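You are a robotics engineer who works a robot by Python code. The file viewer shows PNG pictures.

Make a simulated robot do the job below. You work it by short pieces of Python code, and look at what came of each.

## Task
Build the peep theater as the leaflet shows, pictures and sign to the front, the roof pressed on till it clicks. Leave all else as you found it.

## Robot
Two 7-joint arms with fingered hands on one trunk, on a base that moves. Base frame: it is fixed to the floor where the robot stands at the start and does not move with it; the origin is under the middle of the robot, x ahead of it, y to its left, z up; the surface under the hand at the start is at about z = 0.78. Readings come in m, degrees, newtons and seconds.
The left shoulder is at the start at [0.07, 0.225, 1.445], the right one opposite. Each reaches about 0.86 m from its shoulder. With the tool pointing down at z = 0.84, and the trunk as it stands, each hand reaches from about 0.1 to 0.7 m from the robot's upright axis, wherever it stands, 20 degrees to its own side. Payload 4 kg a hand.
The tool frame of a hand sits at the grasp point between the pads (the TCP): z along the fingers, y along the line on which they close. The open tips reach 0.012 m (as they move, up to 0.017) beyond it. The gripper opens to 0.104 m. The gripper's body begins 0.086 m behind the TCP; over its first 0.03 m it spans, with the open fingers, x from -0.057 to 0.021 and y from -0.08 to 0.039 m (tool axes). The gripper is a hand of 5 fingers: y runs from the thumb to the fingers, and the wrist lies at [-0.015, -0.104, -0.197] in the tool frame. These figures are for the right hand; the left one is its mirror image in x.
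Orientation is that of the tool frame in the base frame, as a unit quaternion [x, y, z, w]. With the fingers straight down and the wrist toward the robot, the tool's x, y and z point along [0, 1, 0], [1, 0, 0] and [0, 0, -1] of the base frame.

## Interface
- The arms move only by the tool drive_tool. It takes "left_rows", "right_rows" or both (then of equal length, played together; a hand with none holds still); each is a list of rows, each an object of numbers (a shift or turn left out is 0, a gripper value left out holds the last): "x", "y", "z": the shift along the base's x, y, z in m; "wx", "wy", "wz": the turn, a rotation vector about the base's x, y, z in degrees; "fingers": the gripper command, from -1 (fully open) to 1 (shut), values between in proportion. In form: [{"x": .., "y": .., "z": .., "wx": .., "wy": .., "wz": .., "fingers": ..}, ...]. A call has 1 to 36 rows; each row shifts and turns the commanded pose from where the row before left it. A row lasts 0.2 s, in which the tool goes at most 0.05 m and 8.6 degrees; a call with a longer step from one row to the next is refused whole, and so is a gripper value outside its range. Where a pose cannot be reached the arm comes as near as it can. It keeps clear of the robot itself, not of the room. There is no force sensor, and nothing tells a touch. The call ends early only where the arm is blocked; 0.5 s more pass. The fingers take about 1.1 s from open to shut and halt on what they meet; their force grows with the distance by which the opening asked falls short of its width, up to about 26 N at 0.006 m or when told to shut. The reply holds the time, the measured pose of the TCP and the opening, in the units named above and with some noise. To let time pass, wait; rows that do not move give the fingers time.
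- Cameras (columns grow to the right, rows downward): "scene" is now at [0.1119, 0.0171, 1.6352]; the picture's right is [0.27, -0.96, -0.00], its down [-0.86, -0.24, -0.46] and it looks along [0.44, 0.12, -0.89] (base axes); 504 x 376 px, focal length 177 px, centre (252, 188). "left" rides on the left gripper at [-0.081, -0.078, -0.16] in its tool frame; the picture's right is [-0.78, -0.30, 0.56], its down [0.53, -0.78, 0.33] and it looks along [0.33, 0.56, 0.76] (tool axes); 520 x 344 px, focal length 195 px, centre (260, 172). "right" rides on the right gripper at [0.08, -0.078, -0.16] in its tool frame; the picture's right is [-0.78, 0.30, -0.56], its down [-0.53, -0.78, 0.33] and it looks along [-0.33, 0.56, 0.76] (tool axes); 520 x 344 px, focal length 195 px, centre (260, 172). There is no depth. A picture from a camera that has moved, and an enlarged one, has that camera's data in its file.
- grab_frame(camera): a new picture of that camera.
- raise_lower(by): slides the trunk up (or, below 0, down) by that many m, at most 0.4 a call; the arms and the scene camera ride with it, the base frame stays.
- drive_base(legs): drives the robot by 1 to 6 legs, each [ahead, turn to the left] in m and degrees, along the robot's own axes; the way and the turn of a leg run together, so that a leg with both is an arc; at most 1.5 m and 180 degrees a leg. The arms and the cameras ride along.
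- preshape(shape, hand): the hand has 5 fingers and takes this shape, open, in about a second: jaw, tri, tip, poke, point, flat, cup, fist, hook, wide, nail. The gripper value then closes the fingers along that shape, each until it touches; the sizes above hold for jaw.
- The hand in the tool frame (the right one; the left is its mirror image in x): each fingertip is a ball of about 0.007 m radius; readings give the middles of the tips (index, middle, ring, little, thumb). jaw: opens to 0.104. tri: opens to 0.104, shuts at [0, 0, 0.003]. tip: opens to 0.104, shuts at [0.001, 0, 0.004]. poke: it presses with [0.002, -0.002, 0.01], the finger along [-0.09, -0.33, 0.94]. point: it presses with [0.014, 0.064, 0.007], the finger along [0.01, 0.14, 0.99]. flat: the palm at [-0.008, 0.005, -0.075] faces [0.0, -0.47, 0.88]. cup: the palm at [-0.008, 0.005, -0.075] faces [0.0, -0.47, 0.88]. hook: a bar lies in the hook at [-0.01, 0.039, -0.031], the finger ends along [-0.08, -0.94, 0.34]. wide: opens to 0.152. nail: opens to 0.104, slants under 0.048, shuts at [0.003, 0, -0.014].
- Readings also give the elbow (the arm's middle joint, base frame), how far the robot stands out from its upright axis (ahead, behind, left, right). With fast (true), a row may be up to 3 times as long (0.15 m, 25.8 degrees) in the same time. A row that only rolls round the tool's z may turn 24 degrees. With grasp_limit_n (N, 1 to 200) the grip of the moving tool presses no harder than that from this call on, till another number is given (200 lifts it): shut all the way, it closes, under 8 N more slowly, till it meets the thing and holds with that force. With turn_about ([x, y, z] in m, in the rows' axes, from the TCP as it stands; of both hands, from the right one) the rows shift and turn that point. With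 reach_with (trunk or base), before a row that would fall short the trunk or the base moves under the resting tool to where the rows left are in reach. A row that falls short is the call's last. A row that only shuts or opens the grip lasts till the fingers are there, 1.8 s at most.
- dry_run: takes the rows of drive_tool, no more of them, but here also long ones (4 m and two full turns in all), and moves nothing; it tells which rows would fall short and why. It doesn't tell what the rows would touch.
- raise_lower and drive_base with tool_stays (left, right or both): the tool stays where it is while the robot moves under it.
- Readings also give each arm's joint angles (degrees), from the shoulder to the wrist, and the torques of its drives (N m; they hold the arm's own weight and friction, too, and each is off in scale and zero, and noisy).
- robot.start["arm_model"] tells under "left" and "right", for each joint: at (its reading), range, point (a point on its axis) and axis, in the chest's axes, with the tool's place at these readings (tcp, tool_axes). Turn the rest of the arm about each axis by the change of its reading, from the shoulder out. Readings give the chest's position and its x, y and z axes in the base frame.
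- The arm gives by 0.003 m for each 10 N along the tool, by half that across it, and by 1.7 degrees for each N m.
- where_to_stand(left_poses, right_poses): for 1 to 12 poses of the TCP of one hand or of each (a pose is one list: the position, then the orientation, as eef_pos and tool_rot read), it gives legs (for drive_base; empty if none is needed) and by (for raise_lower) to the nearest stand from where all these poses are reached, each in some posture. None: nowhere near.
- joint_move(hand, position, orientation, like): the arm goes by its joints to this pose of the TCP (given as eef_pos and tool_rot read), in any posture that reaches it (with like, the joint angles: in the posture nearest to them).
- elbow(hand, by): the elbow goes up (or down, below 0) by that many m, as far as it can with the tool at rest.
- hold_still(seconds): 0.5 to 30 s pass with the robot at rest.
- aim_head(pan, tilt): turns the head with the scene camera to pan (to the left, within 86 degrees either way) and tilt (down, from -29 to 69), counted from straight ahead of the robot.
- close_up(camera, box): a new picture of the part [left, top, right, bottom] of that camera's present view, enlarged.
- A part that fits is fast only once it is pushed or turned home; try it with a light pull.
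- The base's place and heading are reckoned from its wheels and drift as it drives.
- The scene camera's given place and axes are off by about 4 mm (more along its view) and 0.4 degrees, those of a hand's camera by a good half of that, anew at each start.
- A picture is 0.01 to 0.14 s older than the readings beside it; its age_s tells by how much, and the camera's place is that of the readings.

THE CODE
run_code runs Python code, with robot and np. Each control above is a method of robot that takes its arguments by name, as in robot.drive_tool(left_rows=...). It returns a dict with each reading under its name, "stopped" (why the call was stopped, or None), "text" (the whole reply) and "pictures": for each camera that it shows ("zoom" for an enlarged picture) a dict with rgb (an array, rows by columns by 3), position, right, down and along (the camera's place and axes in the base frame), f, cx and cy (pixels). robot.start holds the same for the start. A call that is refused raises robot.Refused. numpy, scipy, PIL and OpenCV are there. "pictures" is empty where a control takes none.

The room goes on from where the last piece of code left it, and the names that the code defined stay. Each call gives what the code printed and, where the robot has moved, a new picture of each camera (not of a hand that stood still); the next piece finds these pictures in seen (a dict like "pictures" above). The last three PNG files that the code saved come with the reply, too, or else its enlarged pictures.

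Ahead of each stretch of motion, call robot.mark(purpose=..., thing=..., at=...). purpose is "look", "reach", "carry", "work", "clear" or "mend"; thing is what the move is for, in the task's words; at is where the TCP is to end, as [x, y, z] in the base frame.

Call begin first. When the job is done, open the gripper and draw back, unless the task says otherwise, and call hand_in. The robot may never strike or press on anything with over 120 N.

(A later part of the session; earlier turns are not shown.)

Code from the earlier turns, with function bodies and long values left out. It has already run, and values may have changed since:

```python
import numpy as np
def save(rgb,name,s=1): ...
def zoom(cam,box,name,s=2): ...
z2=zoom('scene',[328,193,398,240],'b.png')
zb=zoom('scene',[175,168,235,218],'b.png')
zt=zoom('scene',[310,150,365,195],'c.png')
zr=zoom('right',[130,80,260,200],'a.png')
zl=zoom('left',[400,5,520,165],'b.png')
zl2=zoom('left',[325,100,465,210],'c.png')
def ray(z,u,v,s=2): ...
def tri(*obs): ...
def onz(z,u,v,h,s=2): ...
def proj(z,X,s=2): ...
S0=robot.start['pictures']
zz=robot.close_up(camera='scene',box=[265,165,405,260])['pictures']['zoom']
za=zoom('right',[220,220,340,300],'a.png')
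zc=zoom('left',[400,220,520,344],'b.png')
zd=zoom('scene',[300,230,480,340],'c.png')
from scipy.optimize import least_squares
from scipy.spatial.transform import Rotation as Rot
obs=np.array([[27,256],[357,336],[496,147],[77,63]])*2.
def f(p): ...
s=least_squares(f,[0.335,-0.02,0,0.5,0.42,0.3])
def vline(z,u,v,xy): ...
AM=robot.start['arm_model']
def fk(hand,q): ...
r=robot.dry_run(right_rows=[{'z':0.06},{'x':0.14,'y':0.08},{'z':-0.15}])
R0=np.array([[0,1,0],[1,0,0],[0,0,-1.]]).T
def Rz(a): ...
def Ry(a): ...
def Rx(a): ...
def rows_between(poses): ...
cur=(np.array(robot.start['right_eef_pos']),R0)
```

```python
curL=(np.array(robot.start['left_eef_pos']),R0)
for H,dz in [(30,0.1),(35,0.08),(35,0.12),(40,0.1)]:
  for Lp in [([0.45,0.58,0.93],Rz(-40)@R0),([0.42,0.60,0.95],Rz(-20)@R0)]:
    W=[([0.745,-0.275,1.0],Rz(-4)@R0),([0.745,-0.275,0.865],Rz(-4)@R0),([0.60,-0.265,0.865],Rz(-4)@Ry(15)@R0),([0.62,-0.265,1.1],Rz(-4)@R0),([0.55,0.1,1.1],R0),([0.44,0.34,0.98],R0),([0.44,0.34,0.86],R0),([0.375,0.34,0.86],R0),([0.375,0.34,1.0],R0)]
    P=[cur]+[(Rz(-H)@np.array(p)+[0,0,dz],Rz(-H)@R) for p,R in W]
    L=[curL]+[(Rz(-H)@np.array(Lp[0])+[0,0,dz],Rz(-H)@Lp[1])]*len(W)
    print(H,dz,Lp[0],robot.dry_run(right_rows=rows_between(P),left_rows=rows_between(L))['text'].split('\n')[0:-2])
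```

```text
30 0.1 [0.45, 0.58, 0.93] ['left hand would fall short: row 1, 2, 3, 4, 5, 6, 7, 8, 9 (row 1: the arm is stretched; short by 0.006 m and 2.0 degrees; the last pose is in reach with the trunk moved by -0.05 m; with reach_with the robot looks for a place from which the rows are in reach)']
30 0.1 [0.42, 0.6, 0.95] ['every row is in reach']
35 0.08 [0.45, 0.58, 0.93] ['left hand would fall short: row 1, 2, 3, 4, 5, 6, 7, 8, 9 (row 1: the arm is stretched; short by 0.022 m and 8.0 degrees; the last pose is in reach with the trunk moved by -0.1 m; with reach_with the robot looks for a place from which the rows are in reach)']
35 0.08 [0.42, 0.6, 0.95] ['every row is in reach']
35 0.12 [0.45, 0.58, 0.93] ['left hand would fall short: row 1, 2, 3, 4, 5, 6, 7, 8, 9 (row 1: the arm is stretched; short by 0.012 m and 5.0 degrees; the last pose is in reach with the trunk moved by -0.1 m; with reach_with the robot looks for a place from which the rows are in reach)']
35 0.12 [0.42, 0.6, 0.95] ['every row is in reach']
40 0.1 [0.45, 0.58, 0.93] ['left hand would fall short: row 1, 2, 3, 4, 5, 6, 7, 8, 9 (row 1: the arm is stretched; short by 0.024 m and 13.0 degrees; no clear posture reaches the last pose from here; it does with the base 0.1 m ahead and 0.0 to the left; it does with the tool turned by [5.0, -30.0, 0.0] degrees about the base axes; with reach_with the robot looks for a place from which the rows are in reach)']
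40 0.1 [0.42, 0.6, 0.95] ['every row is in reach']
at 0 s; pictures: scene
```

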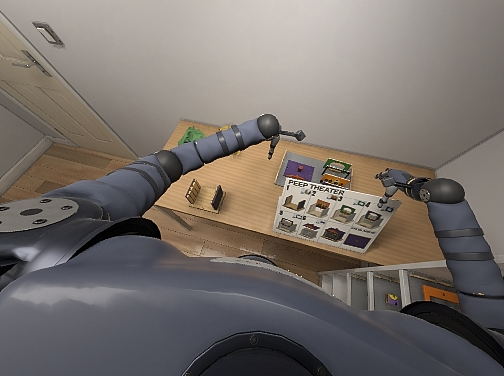

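```python
from scipy.spatial.transform import Slerp
from scipy.interpolate import CubicSpline, PchipInterpolator
last=robot.start
def pose(h,r=None):
    r=r or last
    return np.array(r[h+'_eef_pos'],float),Rot.from_quat(r[h+'_tool_rot']).as_matrix()
CMD={'left':(pose('left')[0],R0.copy()),'right':(pose('right')[0],R0.copy())}
def path(start,wps,v=0.035,w=6.0,n=None,ease=True):
    P=np.array([start[0]]+[np.array(p,float) for p,_ in wps]); Rs=Rot.from_matrix([start[1]]+[R for _,R in wps])
    c=[0]
    for i in range(1,len(P)):
        c.append(c[-1]+max(np.linalg.norm(P[i]-P[i-1])/v,np.degrees((Rs[i]*Rs[i-1].inv()).magnitude())/w,1e-3))
    c=np.array(c)
    if n is None: n=max(1,int(np.ceil(c[-1]*(1.2 if ease else 1)-1e-6)))
    t=np.linspace(0,1,n+1)
    if ease and n>2: t=0.55*t+0.45*(3*t**2-2*t**3)
    t=np.clip(t*c[-1],0,c[-1])
    pp=PchipInterpolator(c,P)(t); rr=Slerp(c,Rs)(t).as_matrix()
    return list(zip(pp,rr))
def show(r,hs=('right',)):
    print('t',r['time'],'stopped',r['stopped'])
    for h in hs:
        p,R=pose(h,r)
        print(h,p,'rot',Rot.from_matrix(R@R0.T).as_rotvec(degrees=True).round(2),'w',r[h+'_gripper_width'],'elbow',r[h+'_elbow'],'q',r[h+'_joint angles'])
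        print('   err mm',((p-CMD[h][0])*1000).round(1),'deg',Rot.from_matrix(R@CMD[h][1].T).as_rotvec(degrees=True).round(2),'tau',r[h+'_joint torques'])
def go(right=None,left=None,fr=None,fl=None,v=0.035,w=6.0,n=None,ease=True,dry=False,**kw):
    global last
    W={h:x for h,x in (('right',right),('left',left)) if x is not None}
    if n is None: n=max(len(path(CMD[h],x,v,w,None,ease))-1 for h,x in W.items())
    a={};ends={}
    for h,x in W.items():
        ps=path(CMD[h],x,v,w,n,ease); rows=rows_between(ps); ends[h]=ps[-1]
        g=fr if h=='right' else fl
        if g is not None: rows[0]['fingers']=float(g)
        a[h+'_rows']=rows
    if dry:
        print(n,robot.dry_run(**a)['text']); return
    r=robot.drive_tool(**a,**kw); last=r
    CMD.update(ends); show(r,list(W))
    if r['stopped']: print(r['text'])
    return r
robot.mark(purpose='reach',thing='orange picture panel',at=[0.65,-0.27,0.868])
r=go(right=[([0.51,-0.348,1.10],R0),([0.57,-0.315,1.135],Rz(-2)@R0),([0.65,-0.27,1.13],Rz(-4)@R0)],fr=0.4)
print(r['text'])
```

```text
t 2.2 stopped None
right [ 0.6498 -0.2697  1.1312] rot [-0.24 -0.08 -3.73] w 0.0301 elbow [0.2664, -0.3742, 1.2292] q [38.6, 28.6, -25.2, 87.3, 24.8, -78.2, 24.4]
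   err mm [-0.2  0.3  1.2] deg [-0.25 -0.07  0.27] tau [15.64, 3.98, 4.46, 5.1, -0.4, 0.84, 0.06]
time: 2.2
left_eef_pos: [0.6065, 0.0667, 1.0536]
left_tool_rot: [0.707, 0.707, 0.001, 0.0]
left_gripper_width: 0.1035
left_shape: jaw
left_fingertips: [[-0.0064, 0.0582, 0.0029], [0.0112, 0.0588, 0.0044], [0.0282, 0.0596, 0.0002], [0.043, 0.0576, -0.0192], [-0.0006, -0.0588, 0.0019]]
left_joint angles: [45.8, 19.8, -60.3, 86.1, 18.1, -73.9, 55.6]
left_joint torques: [15.17, 0.12, 5.3, 3.9, -0.56, 0.47, 0.01]
left_elbow: [0.3064, 0.3209, 1.2298]
right_eef_pos: [0.6498, -0.2697, 1.1312]
right_tool_rot: [0.73, 0.684, -0.001, 0.002]
right_gripper_width: 0.0301
right_shape: jaw
right_fingertips: [[0.0066, 0.0227, 0.004], [-0.0119, 0.0231, 0.0037], [-0.0268, 0.0231, 0.0009], [-0.0421, 0.0261, -0.0122], [0.0, -0.0227, 0.003]]
right_joint angles: [38.6, 28.6, -25.2, 87.3, 24.8, -78.2, 24.4]
right_joint torques: [15.64, 3.98, 4.46, 5.1, -0.4, 0.84, 0.06]
right_elbow: [0.2664, -0.3742, 1.2292]
right joints allow a turn about the tool's z of: [120.0, -100.0]
trunk travel left (down, up): [-0.94, 0.0]
robot x, y, heading: [-0.0008, 0.0021, 0.0]
stands out: [0.709, 0.27, 0.398, 0.452]
chest position: [0.0001, 0.0002, 1.4464]
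chest axes: [[1.0, 0.0, 0.0002], [0.0, 1.0, 0.0003], [-0.0002, -0.0003, 1.0]]
head pan, tilt: [15.7, 62.8]
at 2 s; pictures: scene, right
```

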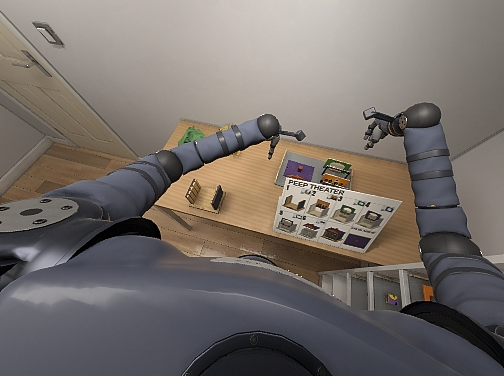

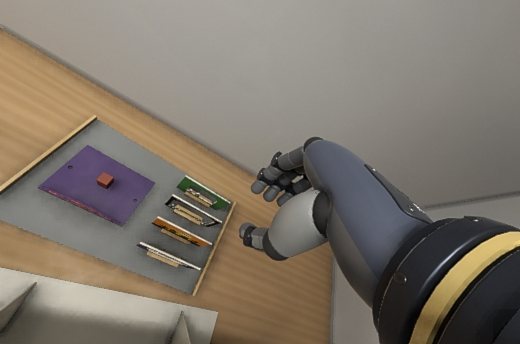

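```python
zr2=zoom('right',[125,160,255,280],'a.png')
zr2b=zoom('right',[25,135,165,235],'b.png')
zh=zoom('scene',[355,95,450,165],'c.png')
```

```text
at 2 s; pictures: a.png, b.png, c.png
```

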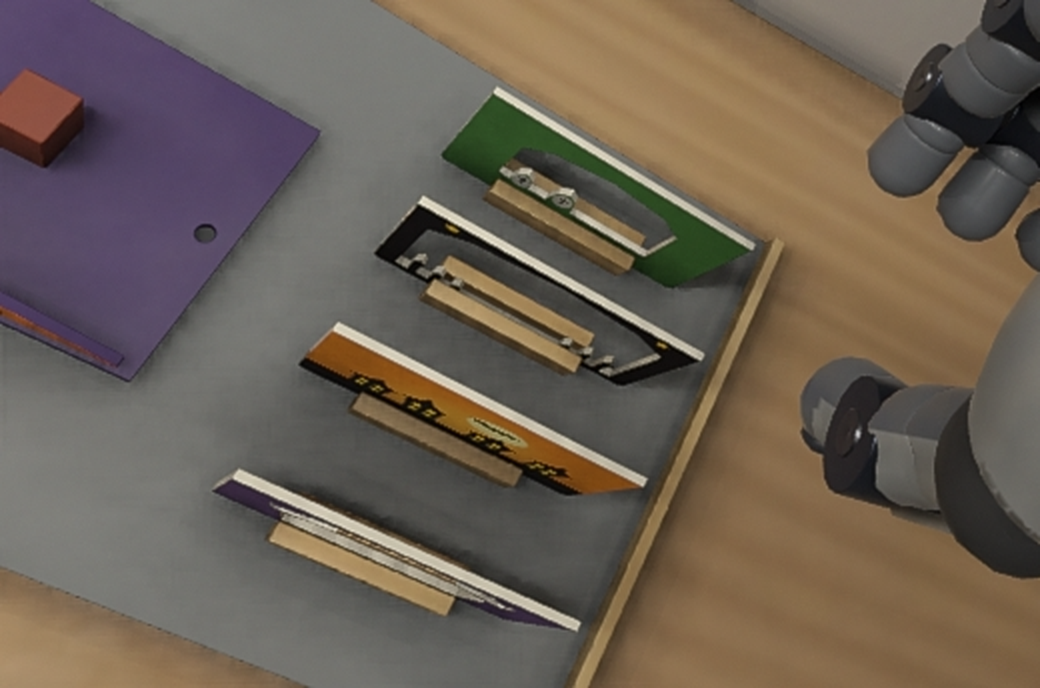

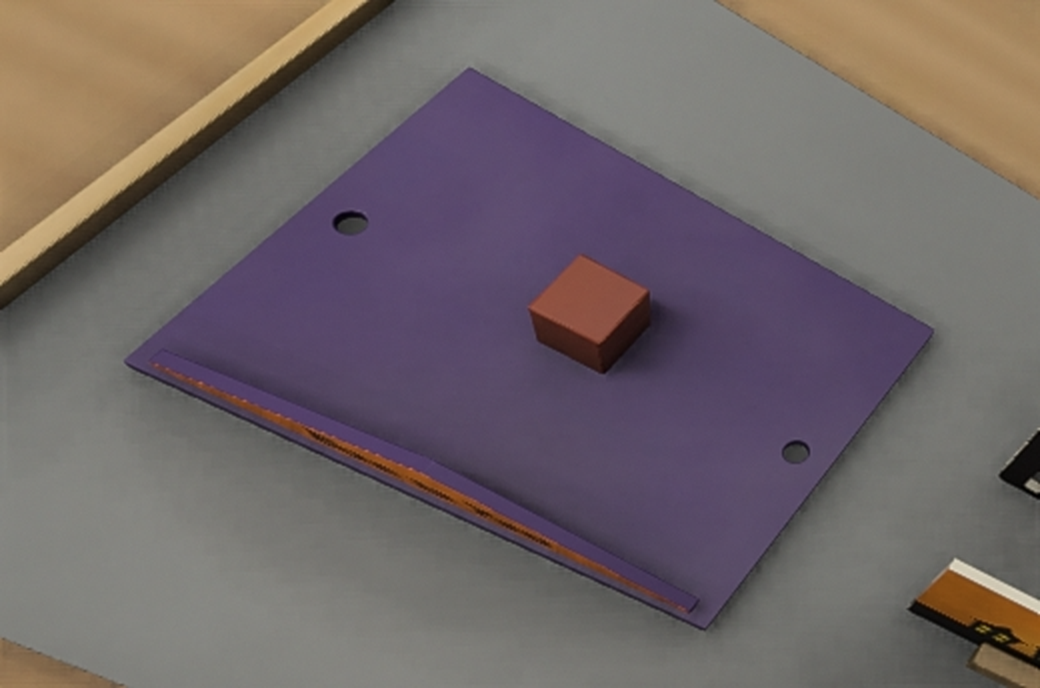

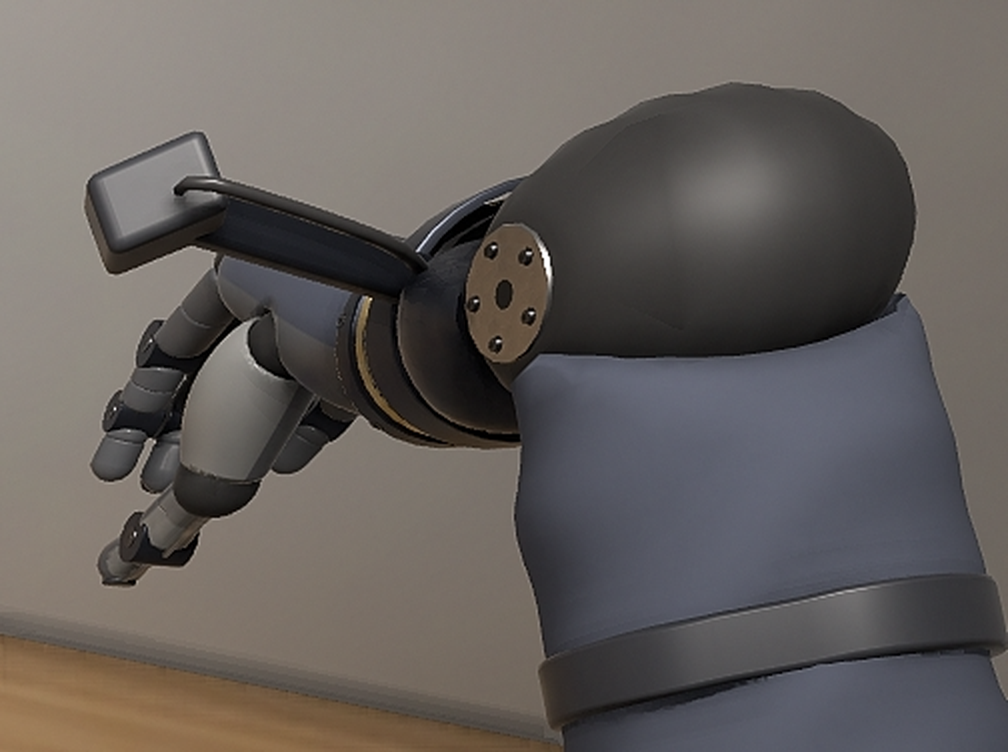

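```python
robot.mark(purpose='reach',thing='orange picture panel',at=[0.65,-0.27,0.868])
r=robot.drive_base(legs=[[0.0,30.0]],tool_stays='right'); last=r
print(r['text'])
```

```text
time: 7.3
left_eef_pos: [0.49, 0.3653, 1.0533]
left_tool_rot: [0.497, 0.868, 0.0, -0.001]
left_gripper_width: 0.1035
left_shape: jaw
left_fingertips: [[-0.0064, 0.0582, 0.0029], [0.0112, 0.0588, 0.0044], [0.0282, 0.0596, 0.0002], [0.043, 0.0576, -0.0192], [-0.0006, -0.0588, 0.0019]]
left_joint angles: [45.4, 19.6, -59.8, 86.1, 17.8, -74.1, 55.2]
left_joint torques: [15.24, 0.11, 5.38, 3.92, -0.61, 0.47, 0.04]
left_elbow: [0.0992, 0.4255, 1.2312]
right_eef_pos: [0.6508, -0.2655, 1.1307]
right_tool_rot: [0.727, 0.686, 0.002, 0.0]
right_gripper_width: 0.0303
right_shape: jaw
right_fingertips: [[0.0066, 0.0227, 0.004], [-0.0119, 0.0231, 0.0037], [-0.0268, 0.0231, 0.0009], [-0.0421, 0.0261, -0.0122], [0.0, -0.0227, 0.003]]
right_joint angles: [-16.9, 52.6, 27.1, 108.5, 37.2, -74.1, 33.2]
right_joint torques: [5.03, 11.31, 5.93, 3.56, -0.46, 0.72, -0.01]
right_elbow: [0.2784, -0.4085, 1.2558]
trunk travel left (down, up): [-0.94, 0.0]
robot x, y, heading: [-0.0048, -0.0034, 30.4]
stands out: [0.683, 0.27, 0.397, 0.629]
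chest position: [0.0009, -0.0007, 1.4449]
chest axes: [[0.8625, 0.506, -0.0001], [-0.506, 0.8625, 0.0003], [0.0002, -0.0002, 1.0]]
head pan, tilt: [15.7, 62.8]
at 7 s; pictures: scene, right, left
```

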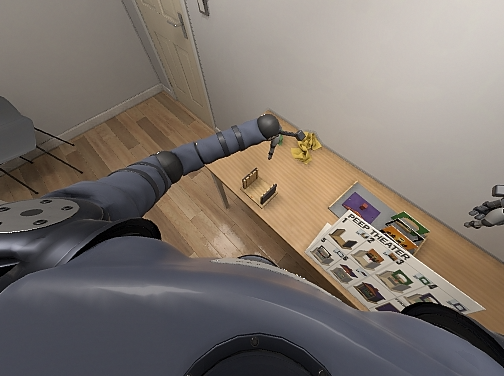

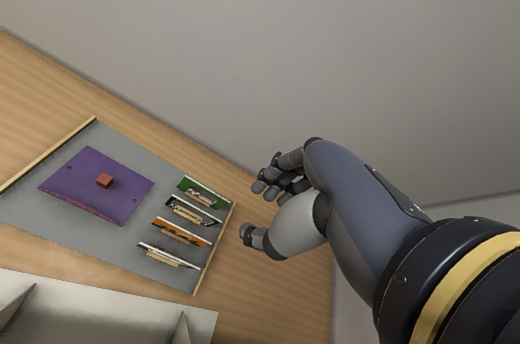

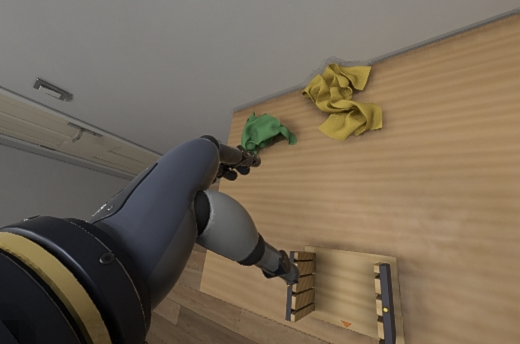

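```python
zl3=zoom('left',[275,232,415,344],'a.png')
zb3=zoom('scene',[230,162,290,212],'b.png')
zr3=zoom('right',[125,160,255,280],'c.png')
```

```text
at 7 s; pictures: a.png, b.png, c.png
```

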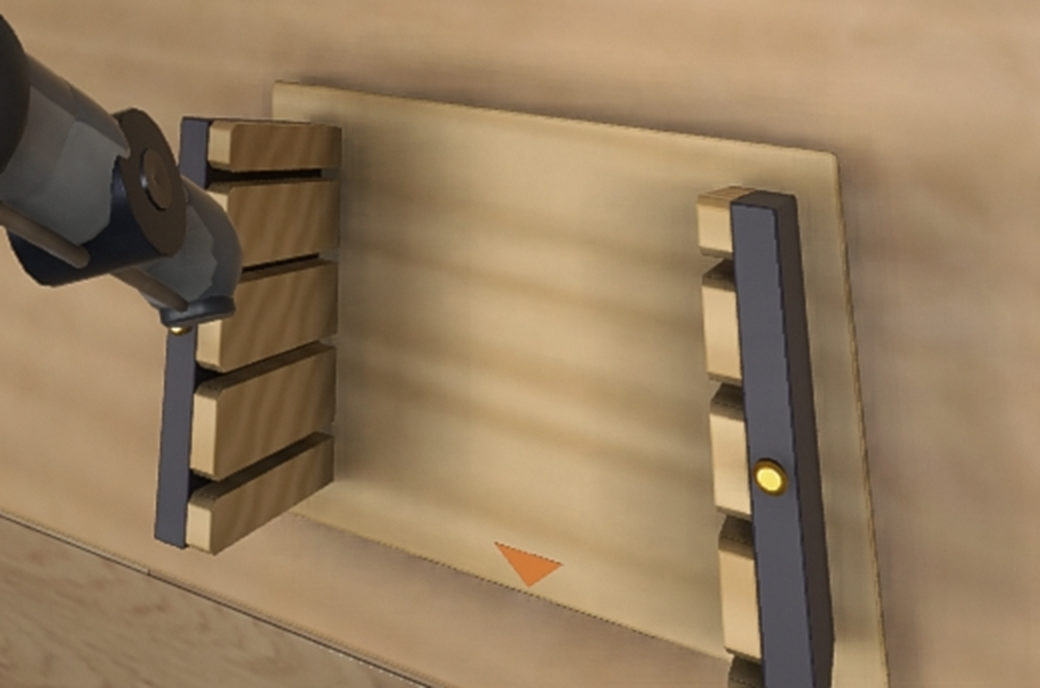

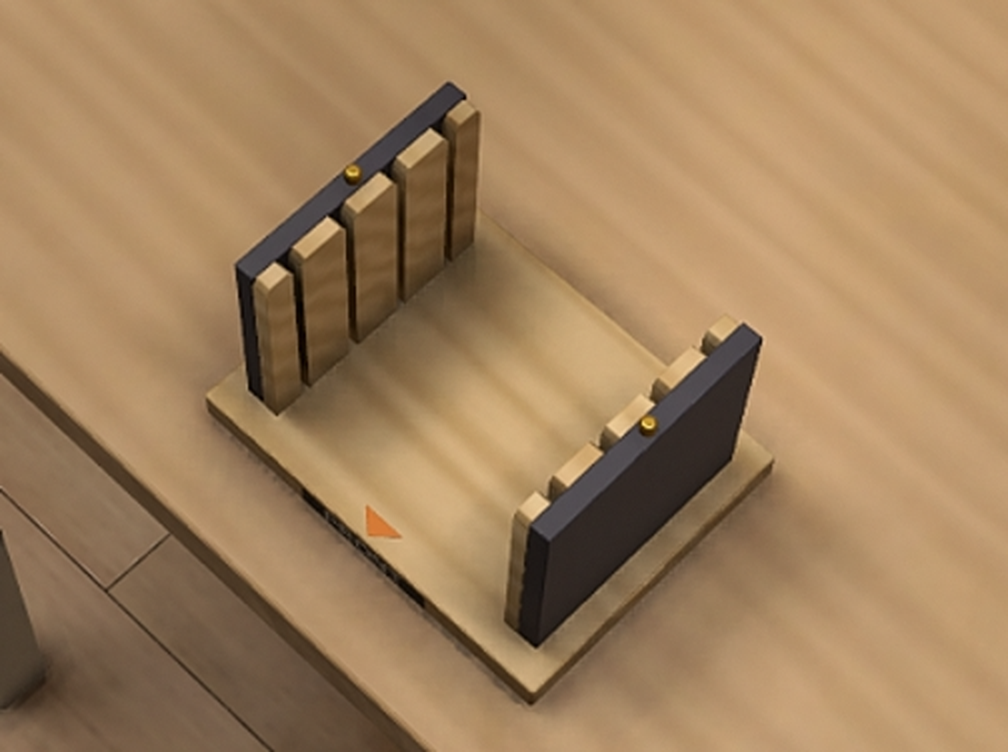

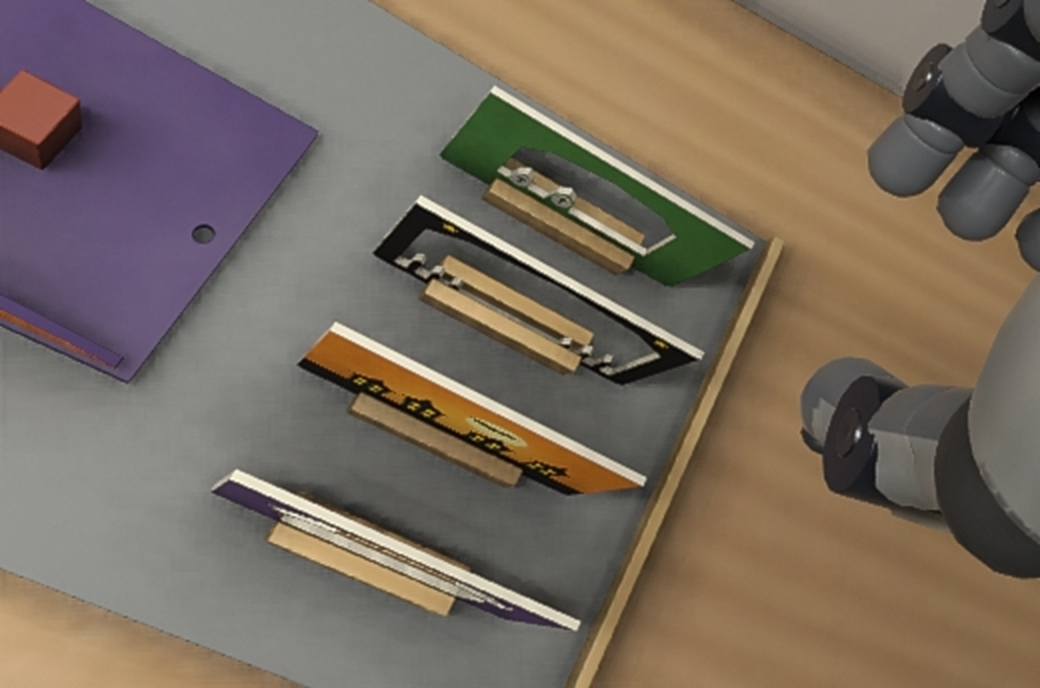

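```python
zt3=zoom('scene',[372,205,436,255],'a.png')
zro3=zoom('scene',[330,183,394,231],'b.png')
zr3b=zoom('right',[25,135,165,235],'c.png')
```

```text
at 7 s; pictures: a.png, b.png, c.png
```

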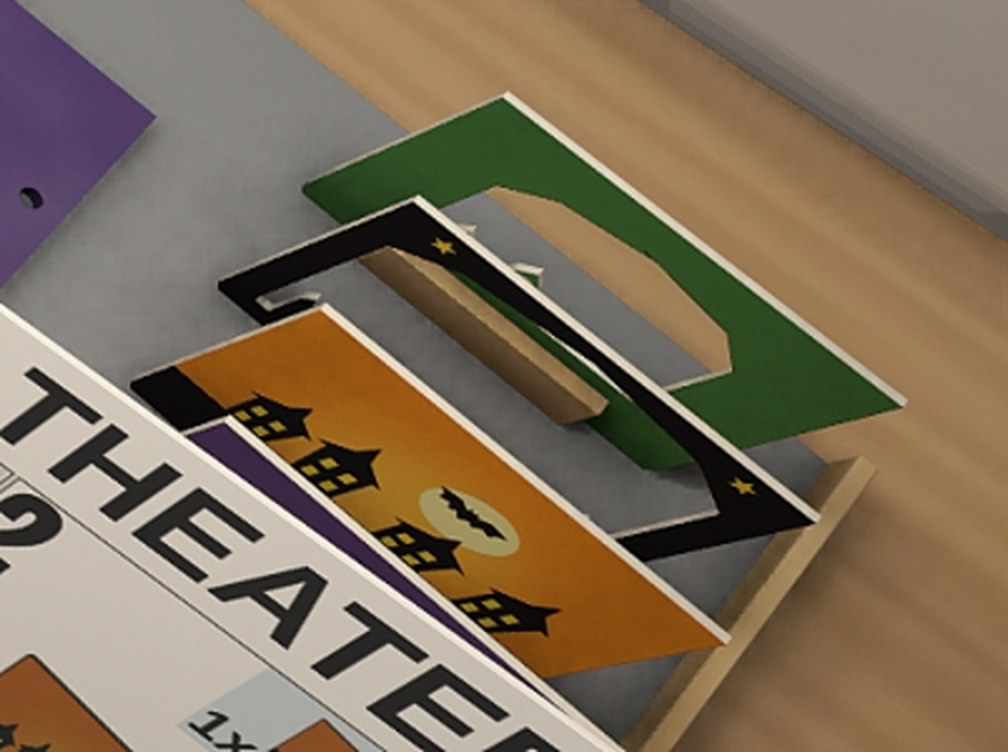

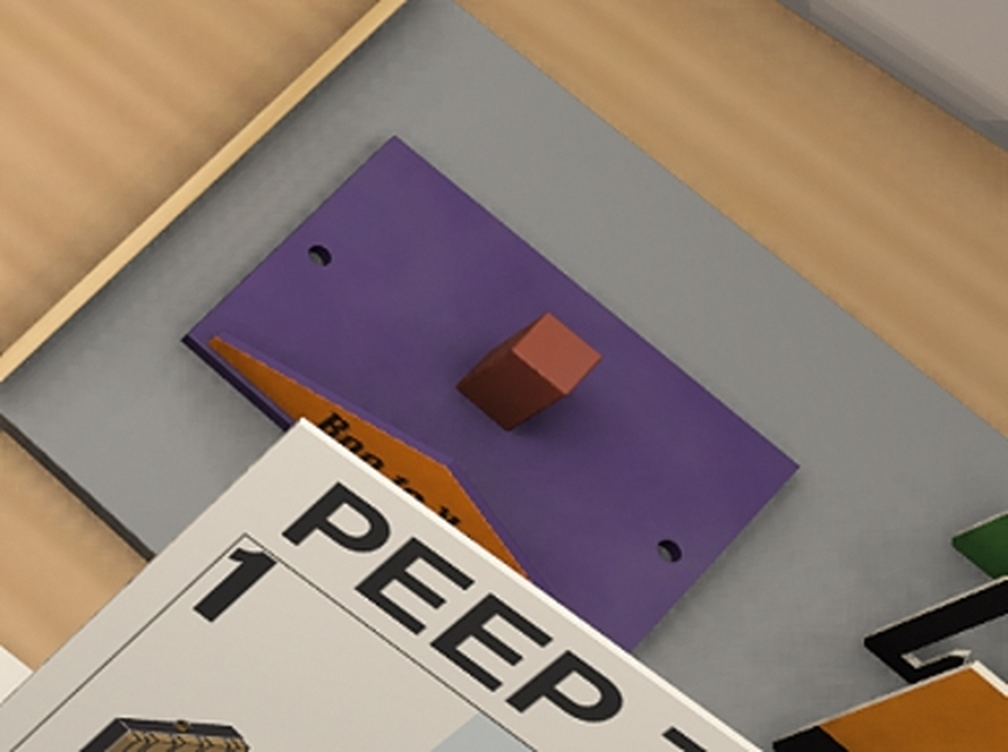

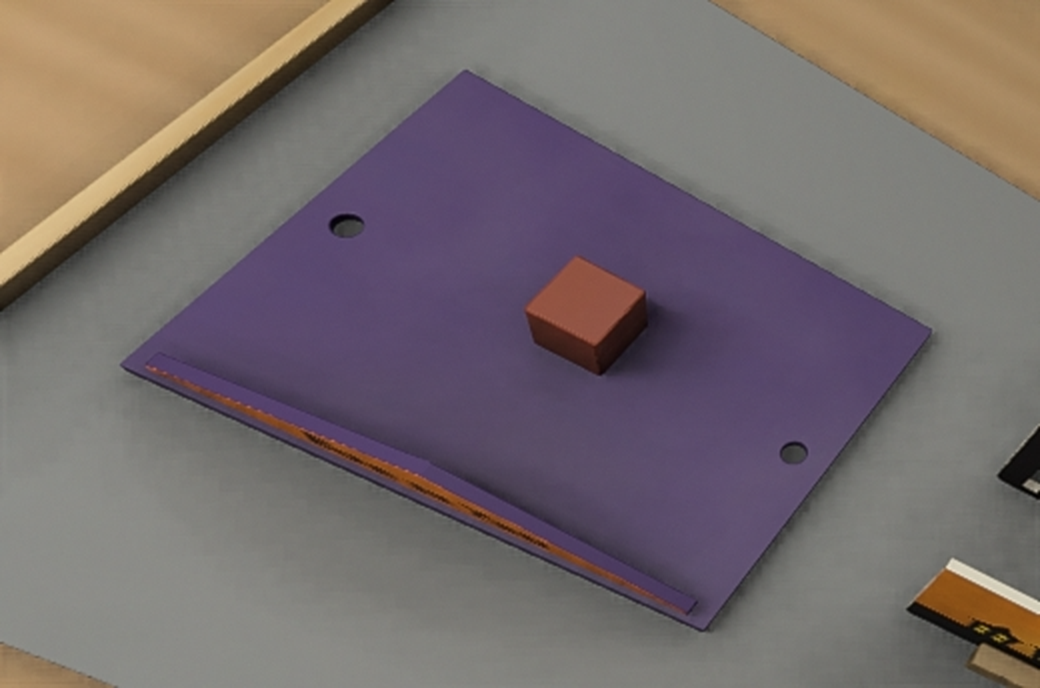

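```python
SHOTS={}  # name -> (camera, stand)
OBS=[]    # (shot, zoomdict, object, point, u, v)
def add(shot,cam,stand,z,obj,**pts):
    SHOTS[shot]=(cam,stand)
    zc_={k:(np.array(v,float) if k in('position','right','down','along') else v) for k,v in z.items() if k!='rgb'}
    for k,(u,v) in pts.items(): OBS.append((shot,zc_,obj,k,u,v))
add('s0','scene',0,zb,'th',LtFo=(205,431),LtBo=(333,161),LtBi=(357,166),RtFo=(628,541),RtFi=(604,535),RtBo=(737,256),RtBi=(714,252),RbFo=(683,636),RbBo=(779,378),bFL=(256,566),bFR=(705,683),bBR=(820,357),pegL=(278,289),pegR=(668,385),triL=(458,589),triR=(508,602),triT=(477,617),LbFr=(332,548),LbBr=(447,295))
add('s1','scene',1,zb3,'th',LtFo=(235,265),LtBo=(450,82),LtBi=(466,95),RtFo=(548,540),RtFi=(531,526),RtBo=(762,338),RtBi=(745,323),RbFo=(537,647),RbBo=(733,459),bFL=(206,397),bFR=(531,695),bBR=(773,461),pegL=(351,172),pegR=(648,424),triL=(366,505),triR=(402,538),triT=(367,536),LbFr=(277,415),LbBr=(474,243))
add('l1','left',1,zl3,'th',LtBo=(183,118),LtBi=(210,121),LtFo=(155,540),LtFi=(184,547),RtBi=(731,203),RtBo=(776,209),RbBo=(796,196),bBL=(274,81),bBR=(836,154),pegR=(769,479),triL=(494,542),triR=(563,564),triT=(529,587),LbFr=(333,482),LbBr=(341,127))
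add('l0','left',0,zl2,'roof',BL=(158,343),BR=(613,101),FR=(877,379),FL=(313,614),hL=(259,455),hR=(694,247),cBL=(396,294),cBR=(463,262),cFR=(502,309),cFL=(434,344))
add('r0','right',0,zr,'roof',BR=(361,149),FR=(163,317),hR=(246,208),cFR=(96,53),cBR=(138,26),cFL=(42,11))
add('r0b','right',0,zr2b,'roof',BL=(470,67),BR=(934,329),FR=(706,627),FL=(124,361),hL=(350,222),hR=(795,451),cBL=(583,254),cBR=(650,290),cFR=(599,343),cFL=(528,307))
add('r1','right',1,zr3b,'roof',BL=(465,69),BR=(932,329),FR=(705,628),FL=(120,365),hL=(346,225),hR=(793,452),cBL=(578,256),cBR=(646,291),cFR=(595,345),cFL=(524,309))
add('s1','scene',1,zro3,'roof',BL=(395,135),BR=(799,465),FL=(188,334),hL=(319,255),hR=(669,550),cBL=(549,313),cBR=(601,355),cFR=(564,394),cFL=(511,350))
add('s0','scene',0,zt,'roof',BR=(121,291),hR=(56,412))
def addp(shot,cam,st,z,**d):
    for o,p in d.items(): add(shot,cam,st,z,o,**p)
addp('s0','scene',0,zt,g=dict(TL=(358,134),TR=(749,244),BL=(261,294)),k=dict(TL=(331,260),TR=(731,375),BL=(234,411)),o=dict(TL=(303,390),TR=(713,511),BL=(206,537)),p=dict(TL=(274,527),TR=(692,654)))
addp('r0','right',0,zr,g=dict(TL=(544,76),TR=(788,284)),k=dict(TL=(467,146),TR=(735,362)),o=dict(TL=(377,228),TR=(672,454),BL=(329,350),BR=(592,535)),p=dict(TL=(271,323),TR=(600,557),BL=(238,439),BR=(520,628)))
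addp('l0','left',0,zl,g=dict(TL=(669,252),BL=(650,397)),k=dict(TL=(772,328),BL=(733,470)),o=dict(TL=(892,421),BL=(827,555)),p=dict(BL=(939,656)))
addp('r0b','right',0,zr2,g=dict(TL=(497,92),TR=(753,246),BL=(442,155),BR=(672,287)),k=dict(TL=(422,201),TR=(703,357),BL=(375,252),BR=(622,385)),o=dict(TL=(337,327),TR=(645,483),BL=(299,364),BR=(570,495)),p=dict(TL=(237,474),TR=(578,627),BL=(213,489)))
addp('r1','right',1,zr3,g=dict(TL=(494,90),TR=(752,245),BL=(441,154),BR=(671,286)),k=dict(TL=(419,200),TR=(702,356),BL=(373,252),BR=(621,385)),o=dict(TL=(334,326),TR=(644,482),BL=(297,364),BR=(569,495)),p=dict(TL=(235,474),TR=(578,627),BL=(211,489)))
addp('s1','scene',1,zt3,g=dict(TL=(507,94),TR=(905,404),BL=(303,189),BR=(648,470)),k=dict(TL=(417,198),TR=(819,519),BL=(219,285)),o=dict(TL=(324,306),TR=(729,640),BL=(131,385)),p=dict(TL=(232,417)))
# parameters: name -> (initial, sigma)
PR={}
for c,st,sr in (('scene',0.005,0.4),('left',0.0025,0.25),('right',0.0025,0.25)):
    for i in range(3): PR[f'{c}_t{i}']=(0,st); PR[f'{c}_r{i}']=(0,sr)
PR.update(dx=(0,0.01),dy=(0,0.01),dyaw=(0,1.0))
PR.update(PW=(0.118,.02),PH=(0.08,.02),PT=(0.003,.0003),ztray=(0.79,.02))
for o,x,y in (('g',.75,-.275),('k',.7,-.27),('o',.65,-.268),('p',.6,-.265)):
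    PR.update({o+'x':(x,.05),o+'y':(y,.05),o+'yaw':(-4,10),o+'lean':(0,2)})
PR.update(rx=(.68,.05),ry=(-.09,.05),ryaw=(-4,10),rz=(.795,.02),rw=(.075,.02),rd=(.055,.02),rh=(.065,.02),rhx=(0,.005),rc=(.01,.005),rch=(.025,.02),rcx=(0,.01))
PR.update(tx=(.41,.05),ty=(.34,.05),tyaw=(0,10),tz=(.79,.02),bx=(.062,.02),by=(.081,.02),wx=(.05,.02),wi=(.061,.02),wo=(.069,.02),wh=(.085,.02),ri=(.055,.02),ph=(.005,.005),pgx=(0,.005),t1=(-.05,.02),t2=(-.06,.02),t3=(.008,.01))
def th_local(P,k):
    if k[:3]=='peg': return np.array([P['pgx'],(1 if k[3]=='L' else -1)*(P['wi']+P['wo'])/2,P['wh']+P['ph']])
    if k[:3]=='tri': return np.array({'L':[P['t1'],P['t3'],0],'R':[P['t1'],-P['t3'],0],'T':[P['t2'],0,0]}[k[3]])
    if k[0]=='b': return np.array([P['bx']*(1 if k[1]=='B' else -1),P['by']*(1 if k[2]=='L' else -1),0])
    return np.array([P['wx']*(1 if k[2]=='B' else -1),(1 if k[0]=='L' else -1)*P[{'o':'wo','i':'wi','r':'ri'}[k[3]]],P['wh'] if k[1]=='t' else 0])
def roof_local(P,k):
    if k[0]=='h': return np.array([P['rhx'],P['rh']*(1 if k[1]=='L' else -1),0])
    if k[0]=='c': return np.array([P['rcx']+P['rc']*(1 if k[1]=='B' else -1),P['rc']*(1 if k[2]=='L' else -1),P['rch']])
    return np.array([P['rd']*(1 if k[0]=='B' else -1),P['rw']*(1 if k[1]=='L' else -1),0])
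def pan_local(P,k):
    y=P['PW']/2*(1 if k[1]=='L' else -1)
    if k[0]=='T': return np.array([{'':0,'f':-.5,'b':.5}[k[2:]]*P['PT'],y,P['PH']])
    return np.array([{'':-.5,'f':-.5,'b':.5}[k[2:]]*P['PT'],y,0])
def rz_(a):
    a=np.radians(a);c,s=np.cos(a),np.sin(a);return np.array([[c,-s,0],[s,c,0],[0,0,1]])
def ry_(a):
    a=np.radians(a);c,s=np.cos(a),np.sin(a);return np.array([[c,0,s],[0,1,0],[-s,0,c]])
def world(P,o,k):
    if o=='th': return rz_(P['tyaw'])@th_local(P,k)+[P['tx'],P['ty'],P['tz']]
    if o=='roof': return rz_(P['ryaw'])@roof_local(P,k)+[P['rx'],P['ry'],P['rz']]
    return rz_(P[o+'yaw'])@ry_(P[o+'lean'])@pan_local(P,k)+[P[o+'x'],P[o+'y'],P['ztray']]
def camfix(P,z,cam,stand=1,shot=None):
    Rc=np.array([z['right'],z['down'],z['along']]).T; p=np.array(z['position'],float)
    t=np.array([P[f'{cam}_t{i}'] for i in range(3)]); w=np.array([P[f'{cam}_r{i}'] for i in range(3)])
    if shot and shot+'_t0' in P:
        t=t+[P[f'{shot}_t{i}'] for i in range(3)]; w=w+[P[f'{shot}_r{i}'] for i in range(3)]
    p=p+Rc@t; Rc=Rc@Rot.from_rotvec(np.radians(w)).as_matrix()
    if stand==0: D=rz_(P['dyaw']); p=D@p+[P['dx'],P['dy'],0]; Rc=D@Rc
    o=dict(z); o.update(position=p,right=Rc[:,0],down=Rc[:,1],along=Rc[:,2]); return o
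SOL={}
def BA(verbose=True,sig=1.3):
    global SOL,SD
    for s in SHOTS:
        for i in range(3): PR.setdefault(f'{s}_t{i}',(0,0.0005)); PR.setdefault(f'{s}_r{i}',(0,0.08))
    N=list(PR); x0=np.array([PR[n][0] for n in N],float); sg=np.array([PR[n][1] for n in N])
    def res(x):
        P=dict(zip(N,x0+x*sg)); out=[]; cache={}
        for s,z,o,k,u,v in OBS:
            if id(z) not in cache: cache[id(z)]=camfix(P,z,*SHOTS[s],shot=s)
            out.append((proj(cache[id(z)],world(P,o,k))-[u,v])/sig)
        return np.concatenate(out+[x])
    xi=np.array([(SOL.get(n,PR[n][0])-PR[n][0])/PR[n][1] for n in N])
    s=least_squares(res,xi,loss='soft_l1',f_scale=2.0)
    SOL=dict(zip(N,x0+s.x*sg)); SD=dict(zip(N,np.sqrt(np.diag(np.linalg.inv(s.jac.T@s.jac)))*sg))
    e=s.fun[:2*len(OBS)].reshape(-1,2)*sig; print('rms px',np.sqrt((e**2).mean()))
    for ob,ee in zip(OBS,e):
        if np.linalg.norm(ee)>4: print('  out',ob[0],ob[2],ob[3],ee.round(1))
    if verbose: print('; '.join(f'{n}={SOL[n]:.4f}({SD[n]:.4f})' for n in N if n.split('_')[0] not in SHOTS))
BA()
```

```text
rms px 1.1360521823444543
  out s0 th RbFo [-1.3  4.1]
  out s0 th bFR [-6.9 -2.1]
  out s1 th bBR [ 2.6 -4.7]
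  out r0 o BR [-5.3  0.1]
  out s1 g BR [6.3 1.4]
scene_t0=-0.0007(0.0020); scene_r0=-0.1565(0.1048); scene_t1=0.0048(0.0020); scene_r1=-0.1924(0.1060); scene_t2=-0.0009(0.0023); scene_r2=0.1825(0.1385); left_t0=-0.0012(0.0017); left_r0=0.0044(0.1223); left_t1=0.0016(0.0017); left_r1=-0.1957(0.1202); left_t2=-0.0001(0.0018); left_r2=0.1110(0.1347); right_t0=-0.0000(0.0017); right_r0=-0.2291(0.1357); right_t1=-0.0019(0.0017); right_r1=-0.1690(0.1177); right_t2=0.0007(0.0017); right_r2=-0.0706(0.1244); dx=0.0006(0.0008); dy=-0.0008(0.0011); dyaw=0.5640(0.0727); PW=0.1194(0.0005); PH=0.0864(0.0005); PT=0.0030(0.0003); ztray=0.7888(0.0025); gx=0.7543(0.0023); gy=-0.2702(0.0020); gyaw=-4.2268(0.2026); glean=0.1105(0.2787); kx=0.7045(0.0022); ky=-0.2666(0.0019); kyaw=-4.2006(0.1950); klean=0.0189(0.2591); ox=0.6545(0.0020); oy=-0.2629(0.0019); oyaw=-4.1857(0.1861); olean=0.0441(0.2355); px=0.6048(0.0020); py=-0.2591(0.0018); pyaw=-4.3143(0.1951); plean=-0.0350(0.2478); rx=0.6927(0.0021); ry=-0.0846(0.0018); ryaw=-4.1911(0.1571); rz=0.7923(0.0025); rw=0.0758(0.0003); rd=0.0557(0.0002); rh=0.0653(0.0003); rhx=-0.0000(0.0002); rc=0.0096(0.0001); rch=0.0334(0.0004); rcx=0.0042(0.0002); tx=0.3961(0.0018); ty=0.3441(0.0020); tyaw=1.2027(0.1515); tz=0.7938(0.0028); bx=0.0619(0.0003); by=0.0797(0.0004); wx=0.0498(0.0002); wi=0.0617(0.0003); wo=0.0696(0.0003); wh=0.0900(0.0005); ri=0.0556(0.0003); ph=0.0046(0.0005); pgx=-0.0001(0.0002); t1=-0.0521(0.0003); t2=-0.0599(0.0004); t3=0.0089(0.0002)
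at 7 s; pictures: none, as the robot has not moved
```

```python
def toth(X,P=None):
    P=P or SOL; return rz_(-P['tyaw'])@(np.array(X)-[P['tx'],P['ty'],P['tz']])
def fromth(X,P=None):
    P=P or SOL; return rz_(P['tyaw'])@np.array(X)+[P['tx'],P['ty'],P['tz']]
c=camfix(SOL,zl3,'left',1,'l1')
print('rib tops');
for uv in [(697,197),(700,249),(702,277),(707,372),(710,403),(716,507),(720,537),(726,648),(729,678)]: print(toth(onz(c,*uv,SOL['tz']+SOL['wh'])))
print('slot bottoms')
for uv in [(340,168),(340,178),(339,246),(339,259),(336,335),(336,345),(334,420),(334,434)]: print(toth(onz(c,*uv,SOL['tz'])))
zl3b=zoom('left',[350,250,410,310],'a.png')
zl3c=zoom('left',[280,280,350,330],'b.png')
# left parking search
CAMT={'right':(np.array([0.08,-0.078,-0.16]),np.array([[-0.7765,0.2956,-0.5564],[-0.5344,-0.7769,0.3329],[-0.3339,0.5558,0.7614]])),
      'left':(np.array([-0.081,-0.078,-0.16]),np.array([[-0.7765,-0.2956,0.5564],[0.5344,-0.7769,0.3329],[0.3339,0.5558,0.7614]]))}
def simcam(h,p,R):
    t,A=CAMT[h]; return dict(position=np.array(p)+R@t,right=R@A[0],down=R@A[1],along=R@A[2],f=194.6,cx=260,cy=172)
shL=np.array([0.0009,-0.0007,1.345])+rz_(30.4)@[0.07,0.225,0]
pts=[fromth([x,y,z]) for x,y,z in [(.035,.06,.09),(.035,-.06,.09),(-.035,.06,.09),(-.035,-.06,.09),(.035,-.06,.17),(.035,.06,.17)]]
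for p,yaw,roll in [([0.43,0.55,0.93],-35,0),([0.43,0.54,0.93],-45,0),([0.42,0.52,0.92],-35,-15),([0.42,0.52,0.93],-30,-20),([0.40,0.53,0.93],-20,-20),([0.40,0.53,0.91],-25,-20),([0.38,0.52,0.90],-20,-25)]:
    R=Rx(roll)@Rz(yaw)@R0; c=simcam('left',p,R)
    print(p,yaw,roll,'reach',round(np.linalg.norm(p+R@[0.015,-0.104,-0.197]-shL),3),'cam',c['position'].round(3),[tuple(proj(c,X,1).round().astype(int).tolist()) for X in pts])
```

```text
rib tops
[ 0.0499 -0.0553  0.09  ]
[ 0.0395 -0.0553  0.09  ]
[ 0.034  -0.0554  0.09  ]
[ 0.0159 -0.0552  0.09  ]
[ 0.0102 -0.0554  0.09  ]
[-0.0084 -0.0553  0.09  ]
[-0.0135 -0.0557  0.09  ]
[-0.0322 -0.0556  0.09  ]
[-0.0371 -0.0558  0.09  ]
slot bottoms
[0.0378 0.0558 0.    ]
[0.0348 0.0557 0.    ]
[0.0147 0.0555 0.    ]
[0.011  0.0553 0.    ]
[-0.0106  0.0557  0.    ]
[-0.0134  0.0556  0.    ]
[-0.0338  0.0556  0.    ]
[-0.0376  0.0555  0.    ]
[0.43, 0.55, 0.93] -35 0 reach 0.606 cam [0.32  0.528 1.09 ] [(340, 108), (382, 24), (410, 115), (458, 11), (375, -55), (319, 56)]
[0.43, 0.54, 0.93] -45 0 reach 0.616 cam [0.318 0.538 1.09 ] [(319, 114), (342, 38), (382, 112), (405, 21), (325, -27), (291, 68)]
[0.42, 0.52, 0.92] -35 -15 reach 0.625 cam [0.31  0.541 1.08 ] [(322, 144), (363, 84), (381, 159), (422, 85), (360, 23), (307, 92)]
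[0.42, 0.52, 0.93] -30 -20 reach 0.626 cam [0.312 0.545 1.091] [(328, 158), (374, 104), (384, 179), (431, 113), (380, 47), (321, 107)]
[0.4, 0.53, 0.93] -20 -20 reach 0.602 cam [0.299 0.538 1.097] [(333, 150), (391, 100), (382, 179), (448, 118), (406, 41), (331, 99)]
[0.4, 0.53, 0.91] -25 -20 reach 0.62 cam [0.295 0.547 1.074] [(325, 138), (379, 86), (379, 161), (437, 97), (388, 22), (319, 81)]
[0.38, 0.52, 0.9] -20 -25 reach 0.612 cam [0.279 0.543 1.066] [(314, 138), (374, 95), (361, 165), (426, 111), (387, 32), (312, 80)]
at 7 s; pictures: a.png, b.png
```

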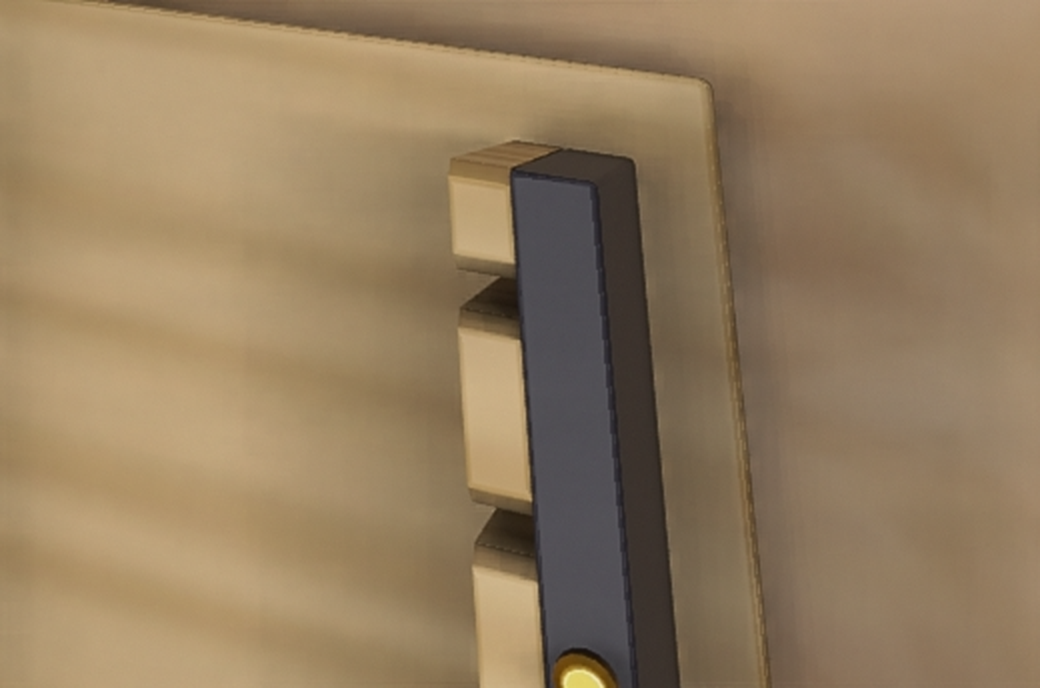

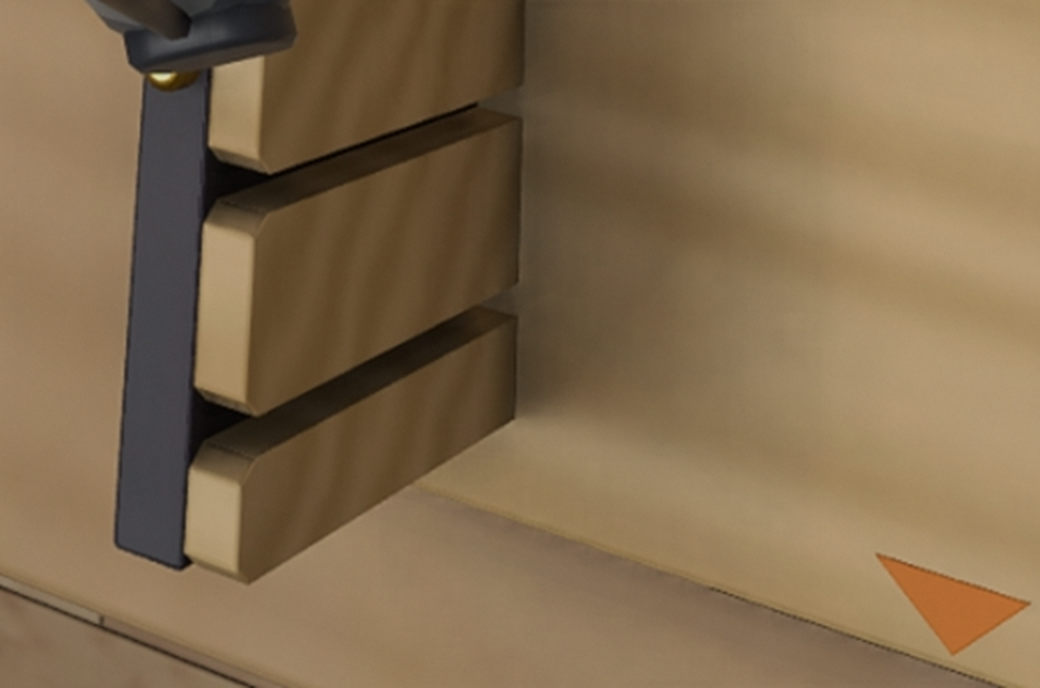

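```python
c0=camfix(SOL,zz,'scene',0,'s0'); ca=camfix(SOL,za,'right',0,'r0'); c1=camfix(SOL,zro3,'scene',1,'s1')
def f(p):
    R=rz_(p[2]); o=np.array([p[0],p[1],p[6]]); e1=R@[0,-1,0]; e2=R@[np.sin(p[3]),0,np.cos(p[3])]
    C=[o,o+e1*p[4],o+e1*p[4]+e2*p[5],o+e2*p[5]]; f.C=C
    return np.concatenate([proj(c0,c)-q for c,q in zip(C,obs)]+[proj(ca,C[2])-[749,351],proj(c1,C[3])-[303,421]])
s=least_squares(f,[0.335,-0.02,2,0.5,0.42,0.3,0.785]);print(s.x,s.fun.round(1));f(s.x);LEAF=np.array(f.C);print(LEAF)
def arm_pts(h,r=None):
    r=r or last; p,R,pts=fk(h,r[h+'_joint angles']); A=np.array(r['chest axes']).T; c=np.array(r['chest position'])
    return [A@x+c for x in (pts[1],pts[3],pts[5],p)]
def segdist(a,b,c,d):
    t=np.linspace(0,1,200)[:,None]; X=a+(b-a)*t; Y=c+(d-c)*t
    return np.sqrt(((X[:,None]-Y[None])**2).sum(-1).min())
def clear(r=None):
    S,E,W,T=arm_pts('right',r); print('forearm axis to leaflet edge',round(segdist(E,W,LEAF[2],LEAF[3]),4),'wrist',W,'elbow',E)
CMD['right']=(pose('right')[0],pose('right')[1]); CMD['left']=pose('left')
Ro=Rz(SOL['oyaw'])@R0
LP=np.array([0.41,0.53,0.93]); LR=Rx(-20)@Rz(-28)@R0
kw=dict(right=[([SOL['ox'],SOL['oy'],0.925],Ro)],left=[(LP+[0,0,0.12],LR)],fr=0.55,fl=0.8,v=0.03)
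go(**kw,dry=True)
```

```text
[ 0.3236 -0.0186  2.5114  0.5274  0.417   0.2975  0.791 ] [ 0.7  1.2  0.1 -1.  -0.   0.7  0.7 -1.3 -0.1  0.1 -0.4 -0.3]
[[ 0.3236 -0.0186  0.791 ]
 [ 0.3419 -0.4352  0.791 ]
 [ 0.4915 -0.4286  1.0481]
 [ 0.4732 -0.012   1.0481]]
13 every row is in reach
left fingertips at the last pose, as now bent (base frame): [[0.457, 0.499, 1.058], [0.466, 0.512, 1.052], [0.475, 0.527, 1.051], [0.48, 0.547, 1.064], [0.357, 0.555, 1.039]]
right fingertips at the last pose, as now bent (base frame): [[0.679, -0.259, 0.921], [0.677, -0.276, 0.921], [0.676, -0.291, 0.925], [0.678, -0.307, 0.937], [0.632, -0.261, 0.922]]
at 7 s; pictures: scene
```

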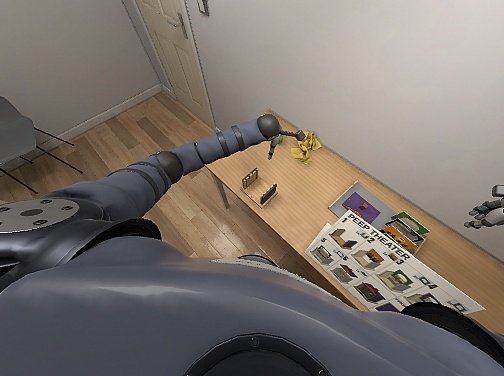

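```python
kw['fl']=None
robot.mark(purpose='reach',thing='orange picture panel',at=[SOL['ox'],SOL['oy'],0.867])
r=go(**kw); clear()
zr4=zoom('right',[130,130,310,300],'a.png')
```

```text
t 10.3 stopped None
right [ 0.6547 -0.2649  0.9241] rot [ 0.08  0.08 -4.37] w 0.0224 elbow [0.2578, -0.3469, 1.1895] q [-10.0, 38.0, 10.5, 82.2, 22.1, -46.8, 29.6]
   err mm [ 0.2 -2.  -0.9] deg [ 0.08  0.08 -0.19] tau [5.19, 9.93, 4.48, 5.06, -0.39, 0.7, 0.06]
left [0.4092 0.5306 1.0496] rot [-19.32  -5.02 -27.79] w 0.1035 elbow [0.0686, 0.4885, 1.2763] q [52.5, 31.6, -45.0, 40.8, 103.2, -72.7, -65.1]
   err mm [-0.8  0.6 -0.4] deg [ 0.24 -0.2  -0.04] tau [17.04, 4.76, 4.03, 3.42, 0.88, 0.17, 0.03]
forearm axis to leaflet edge 0.0858 wrist [ 0.5506 -0.2726  1.1212] elbow [ 0.2571 -0.3497  1.1877]
at 10 s; pictures: scene, right, left, a.png
```

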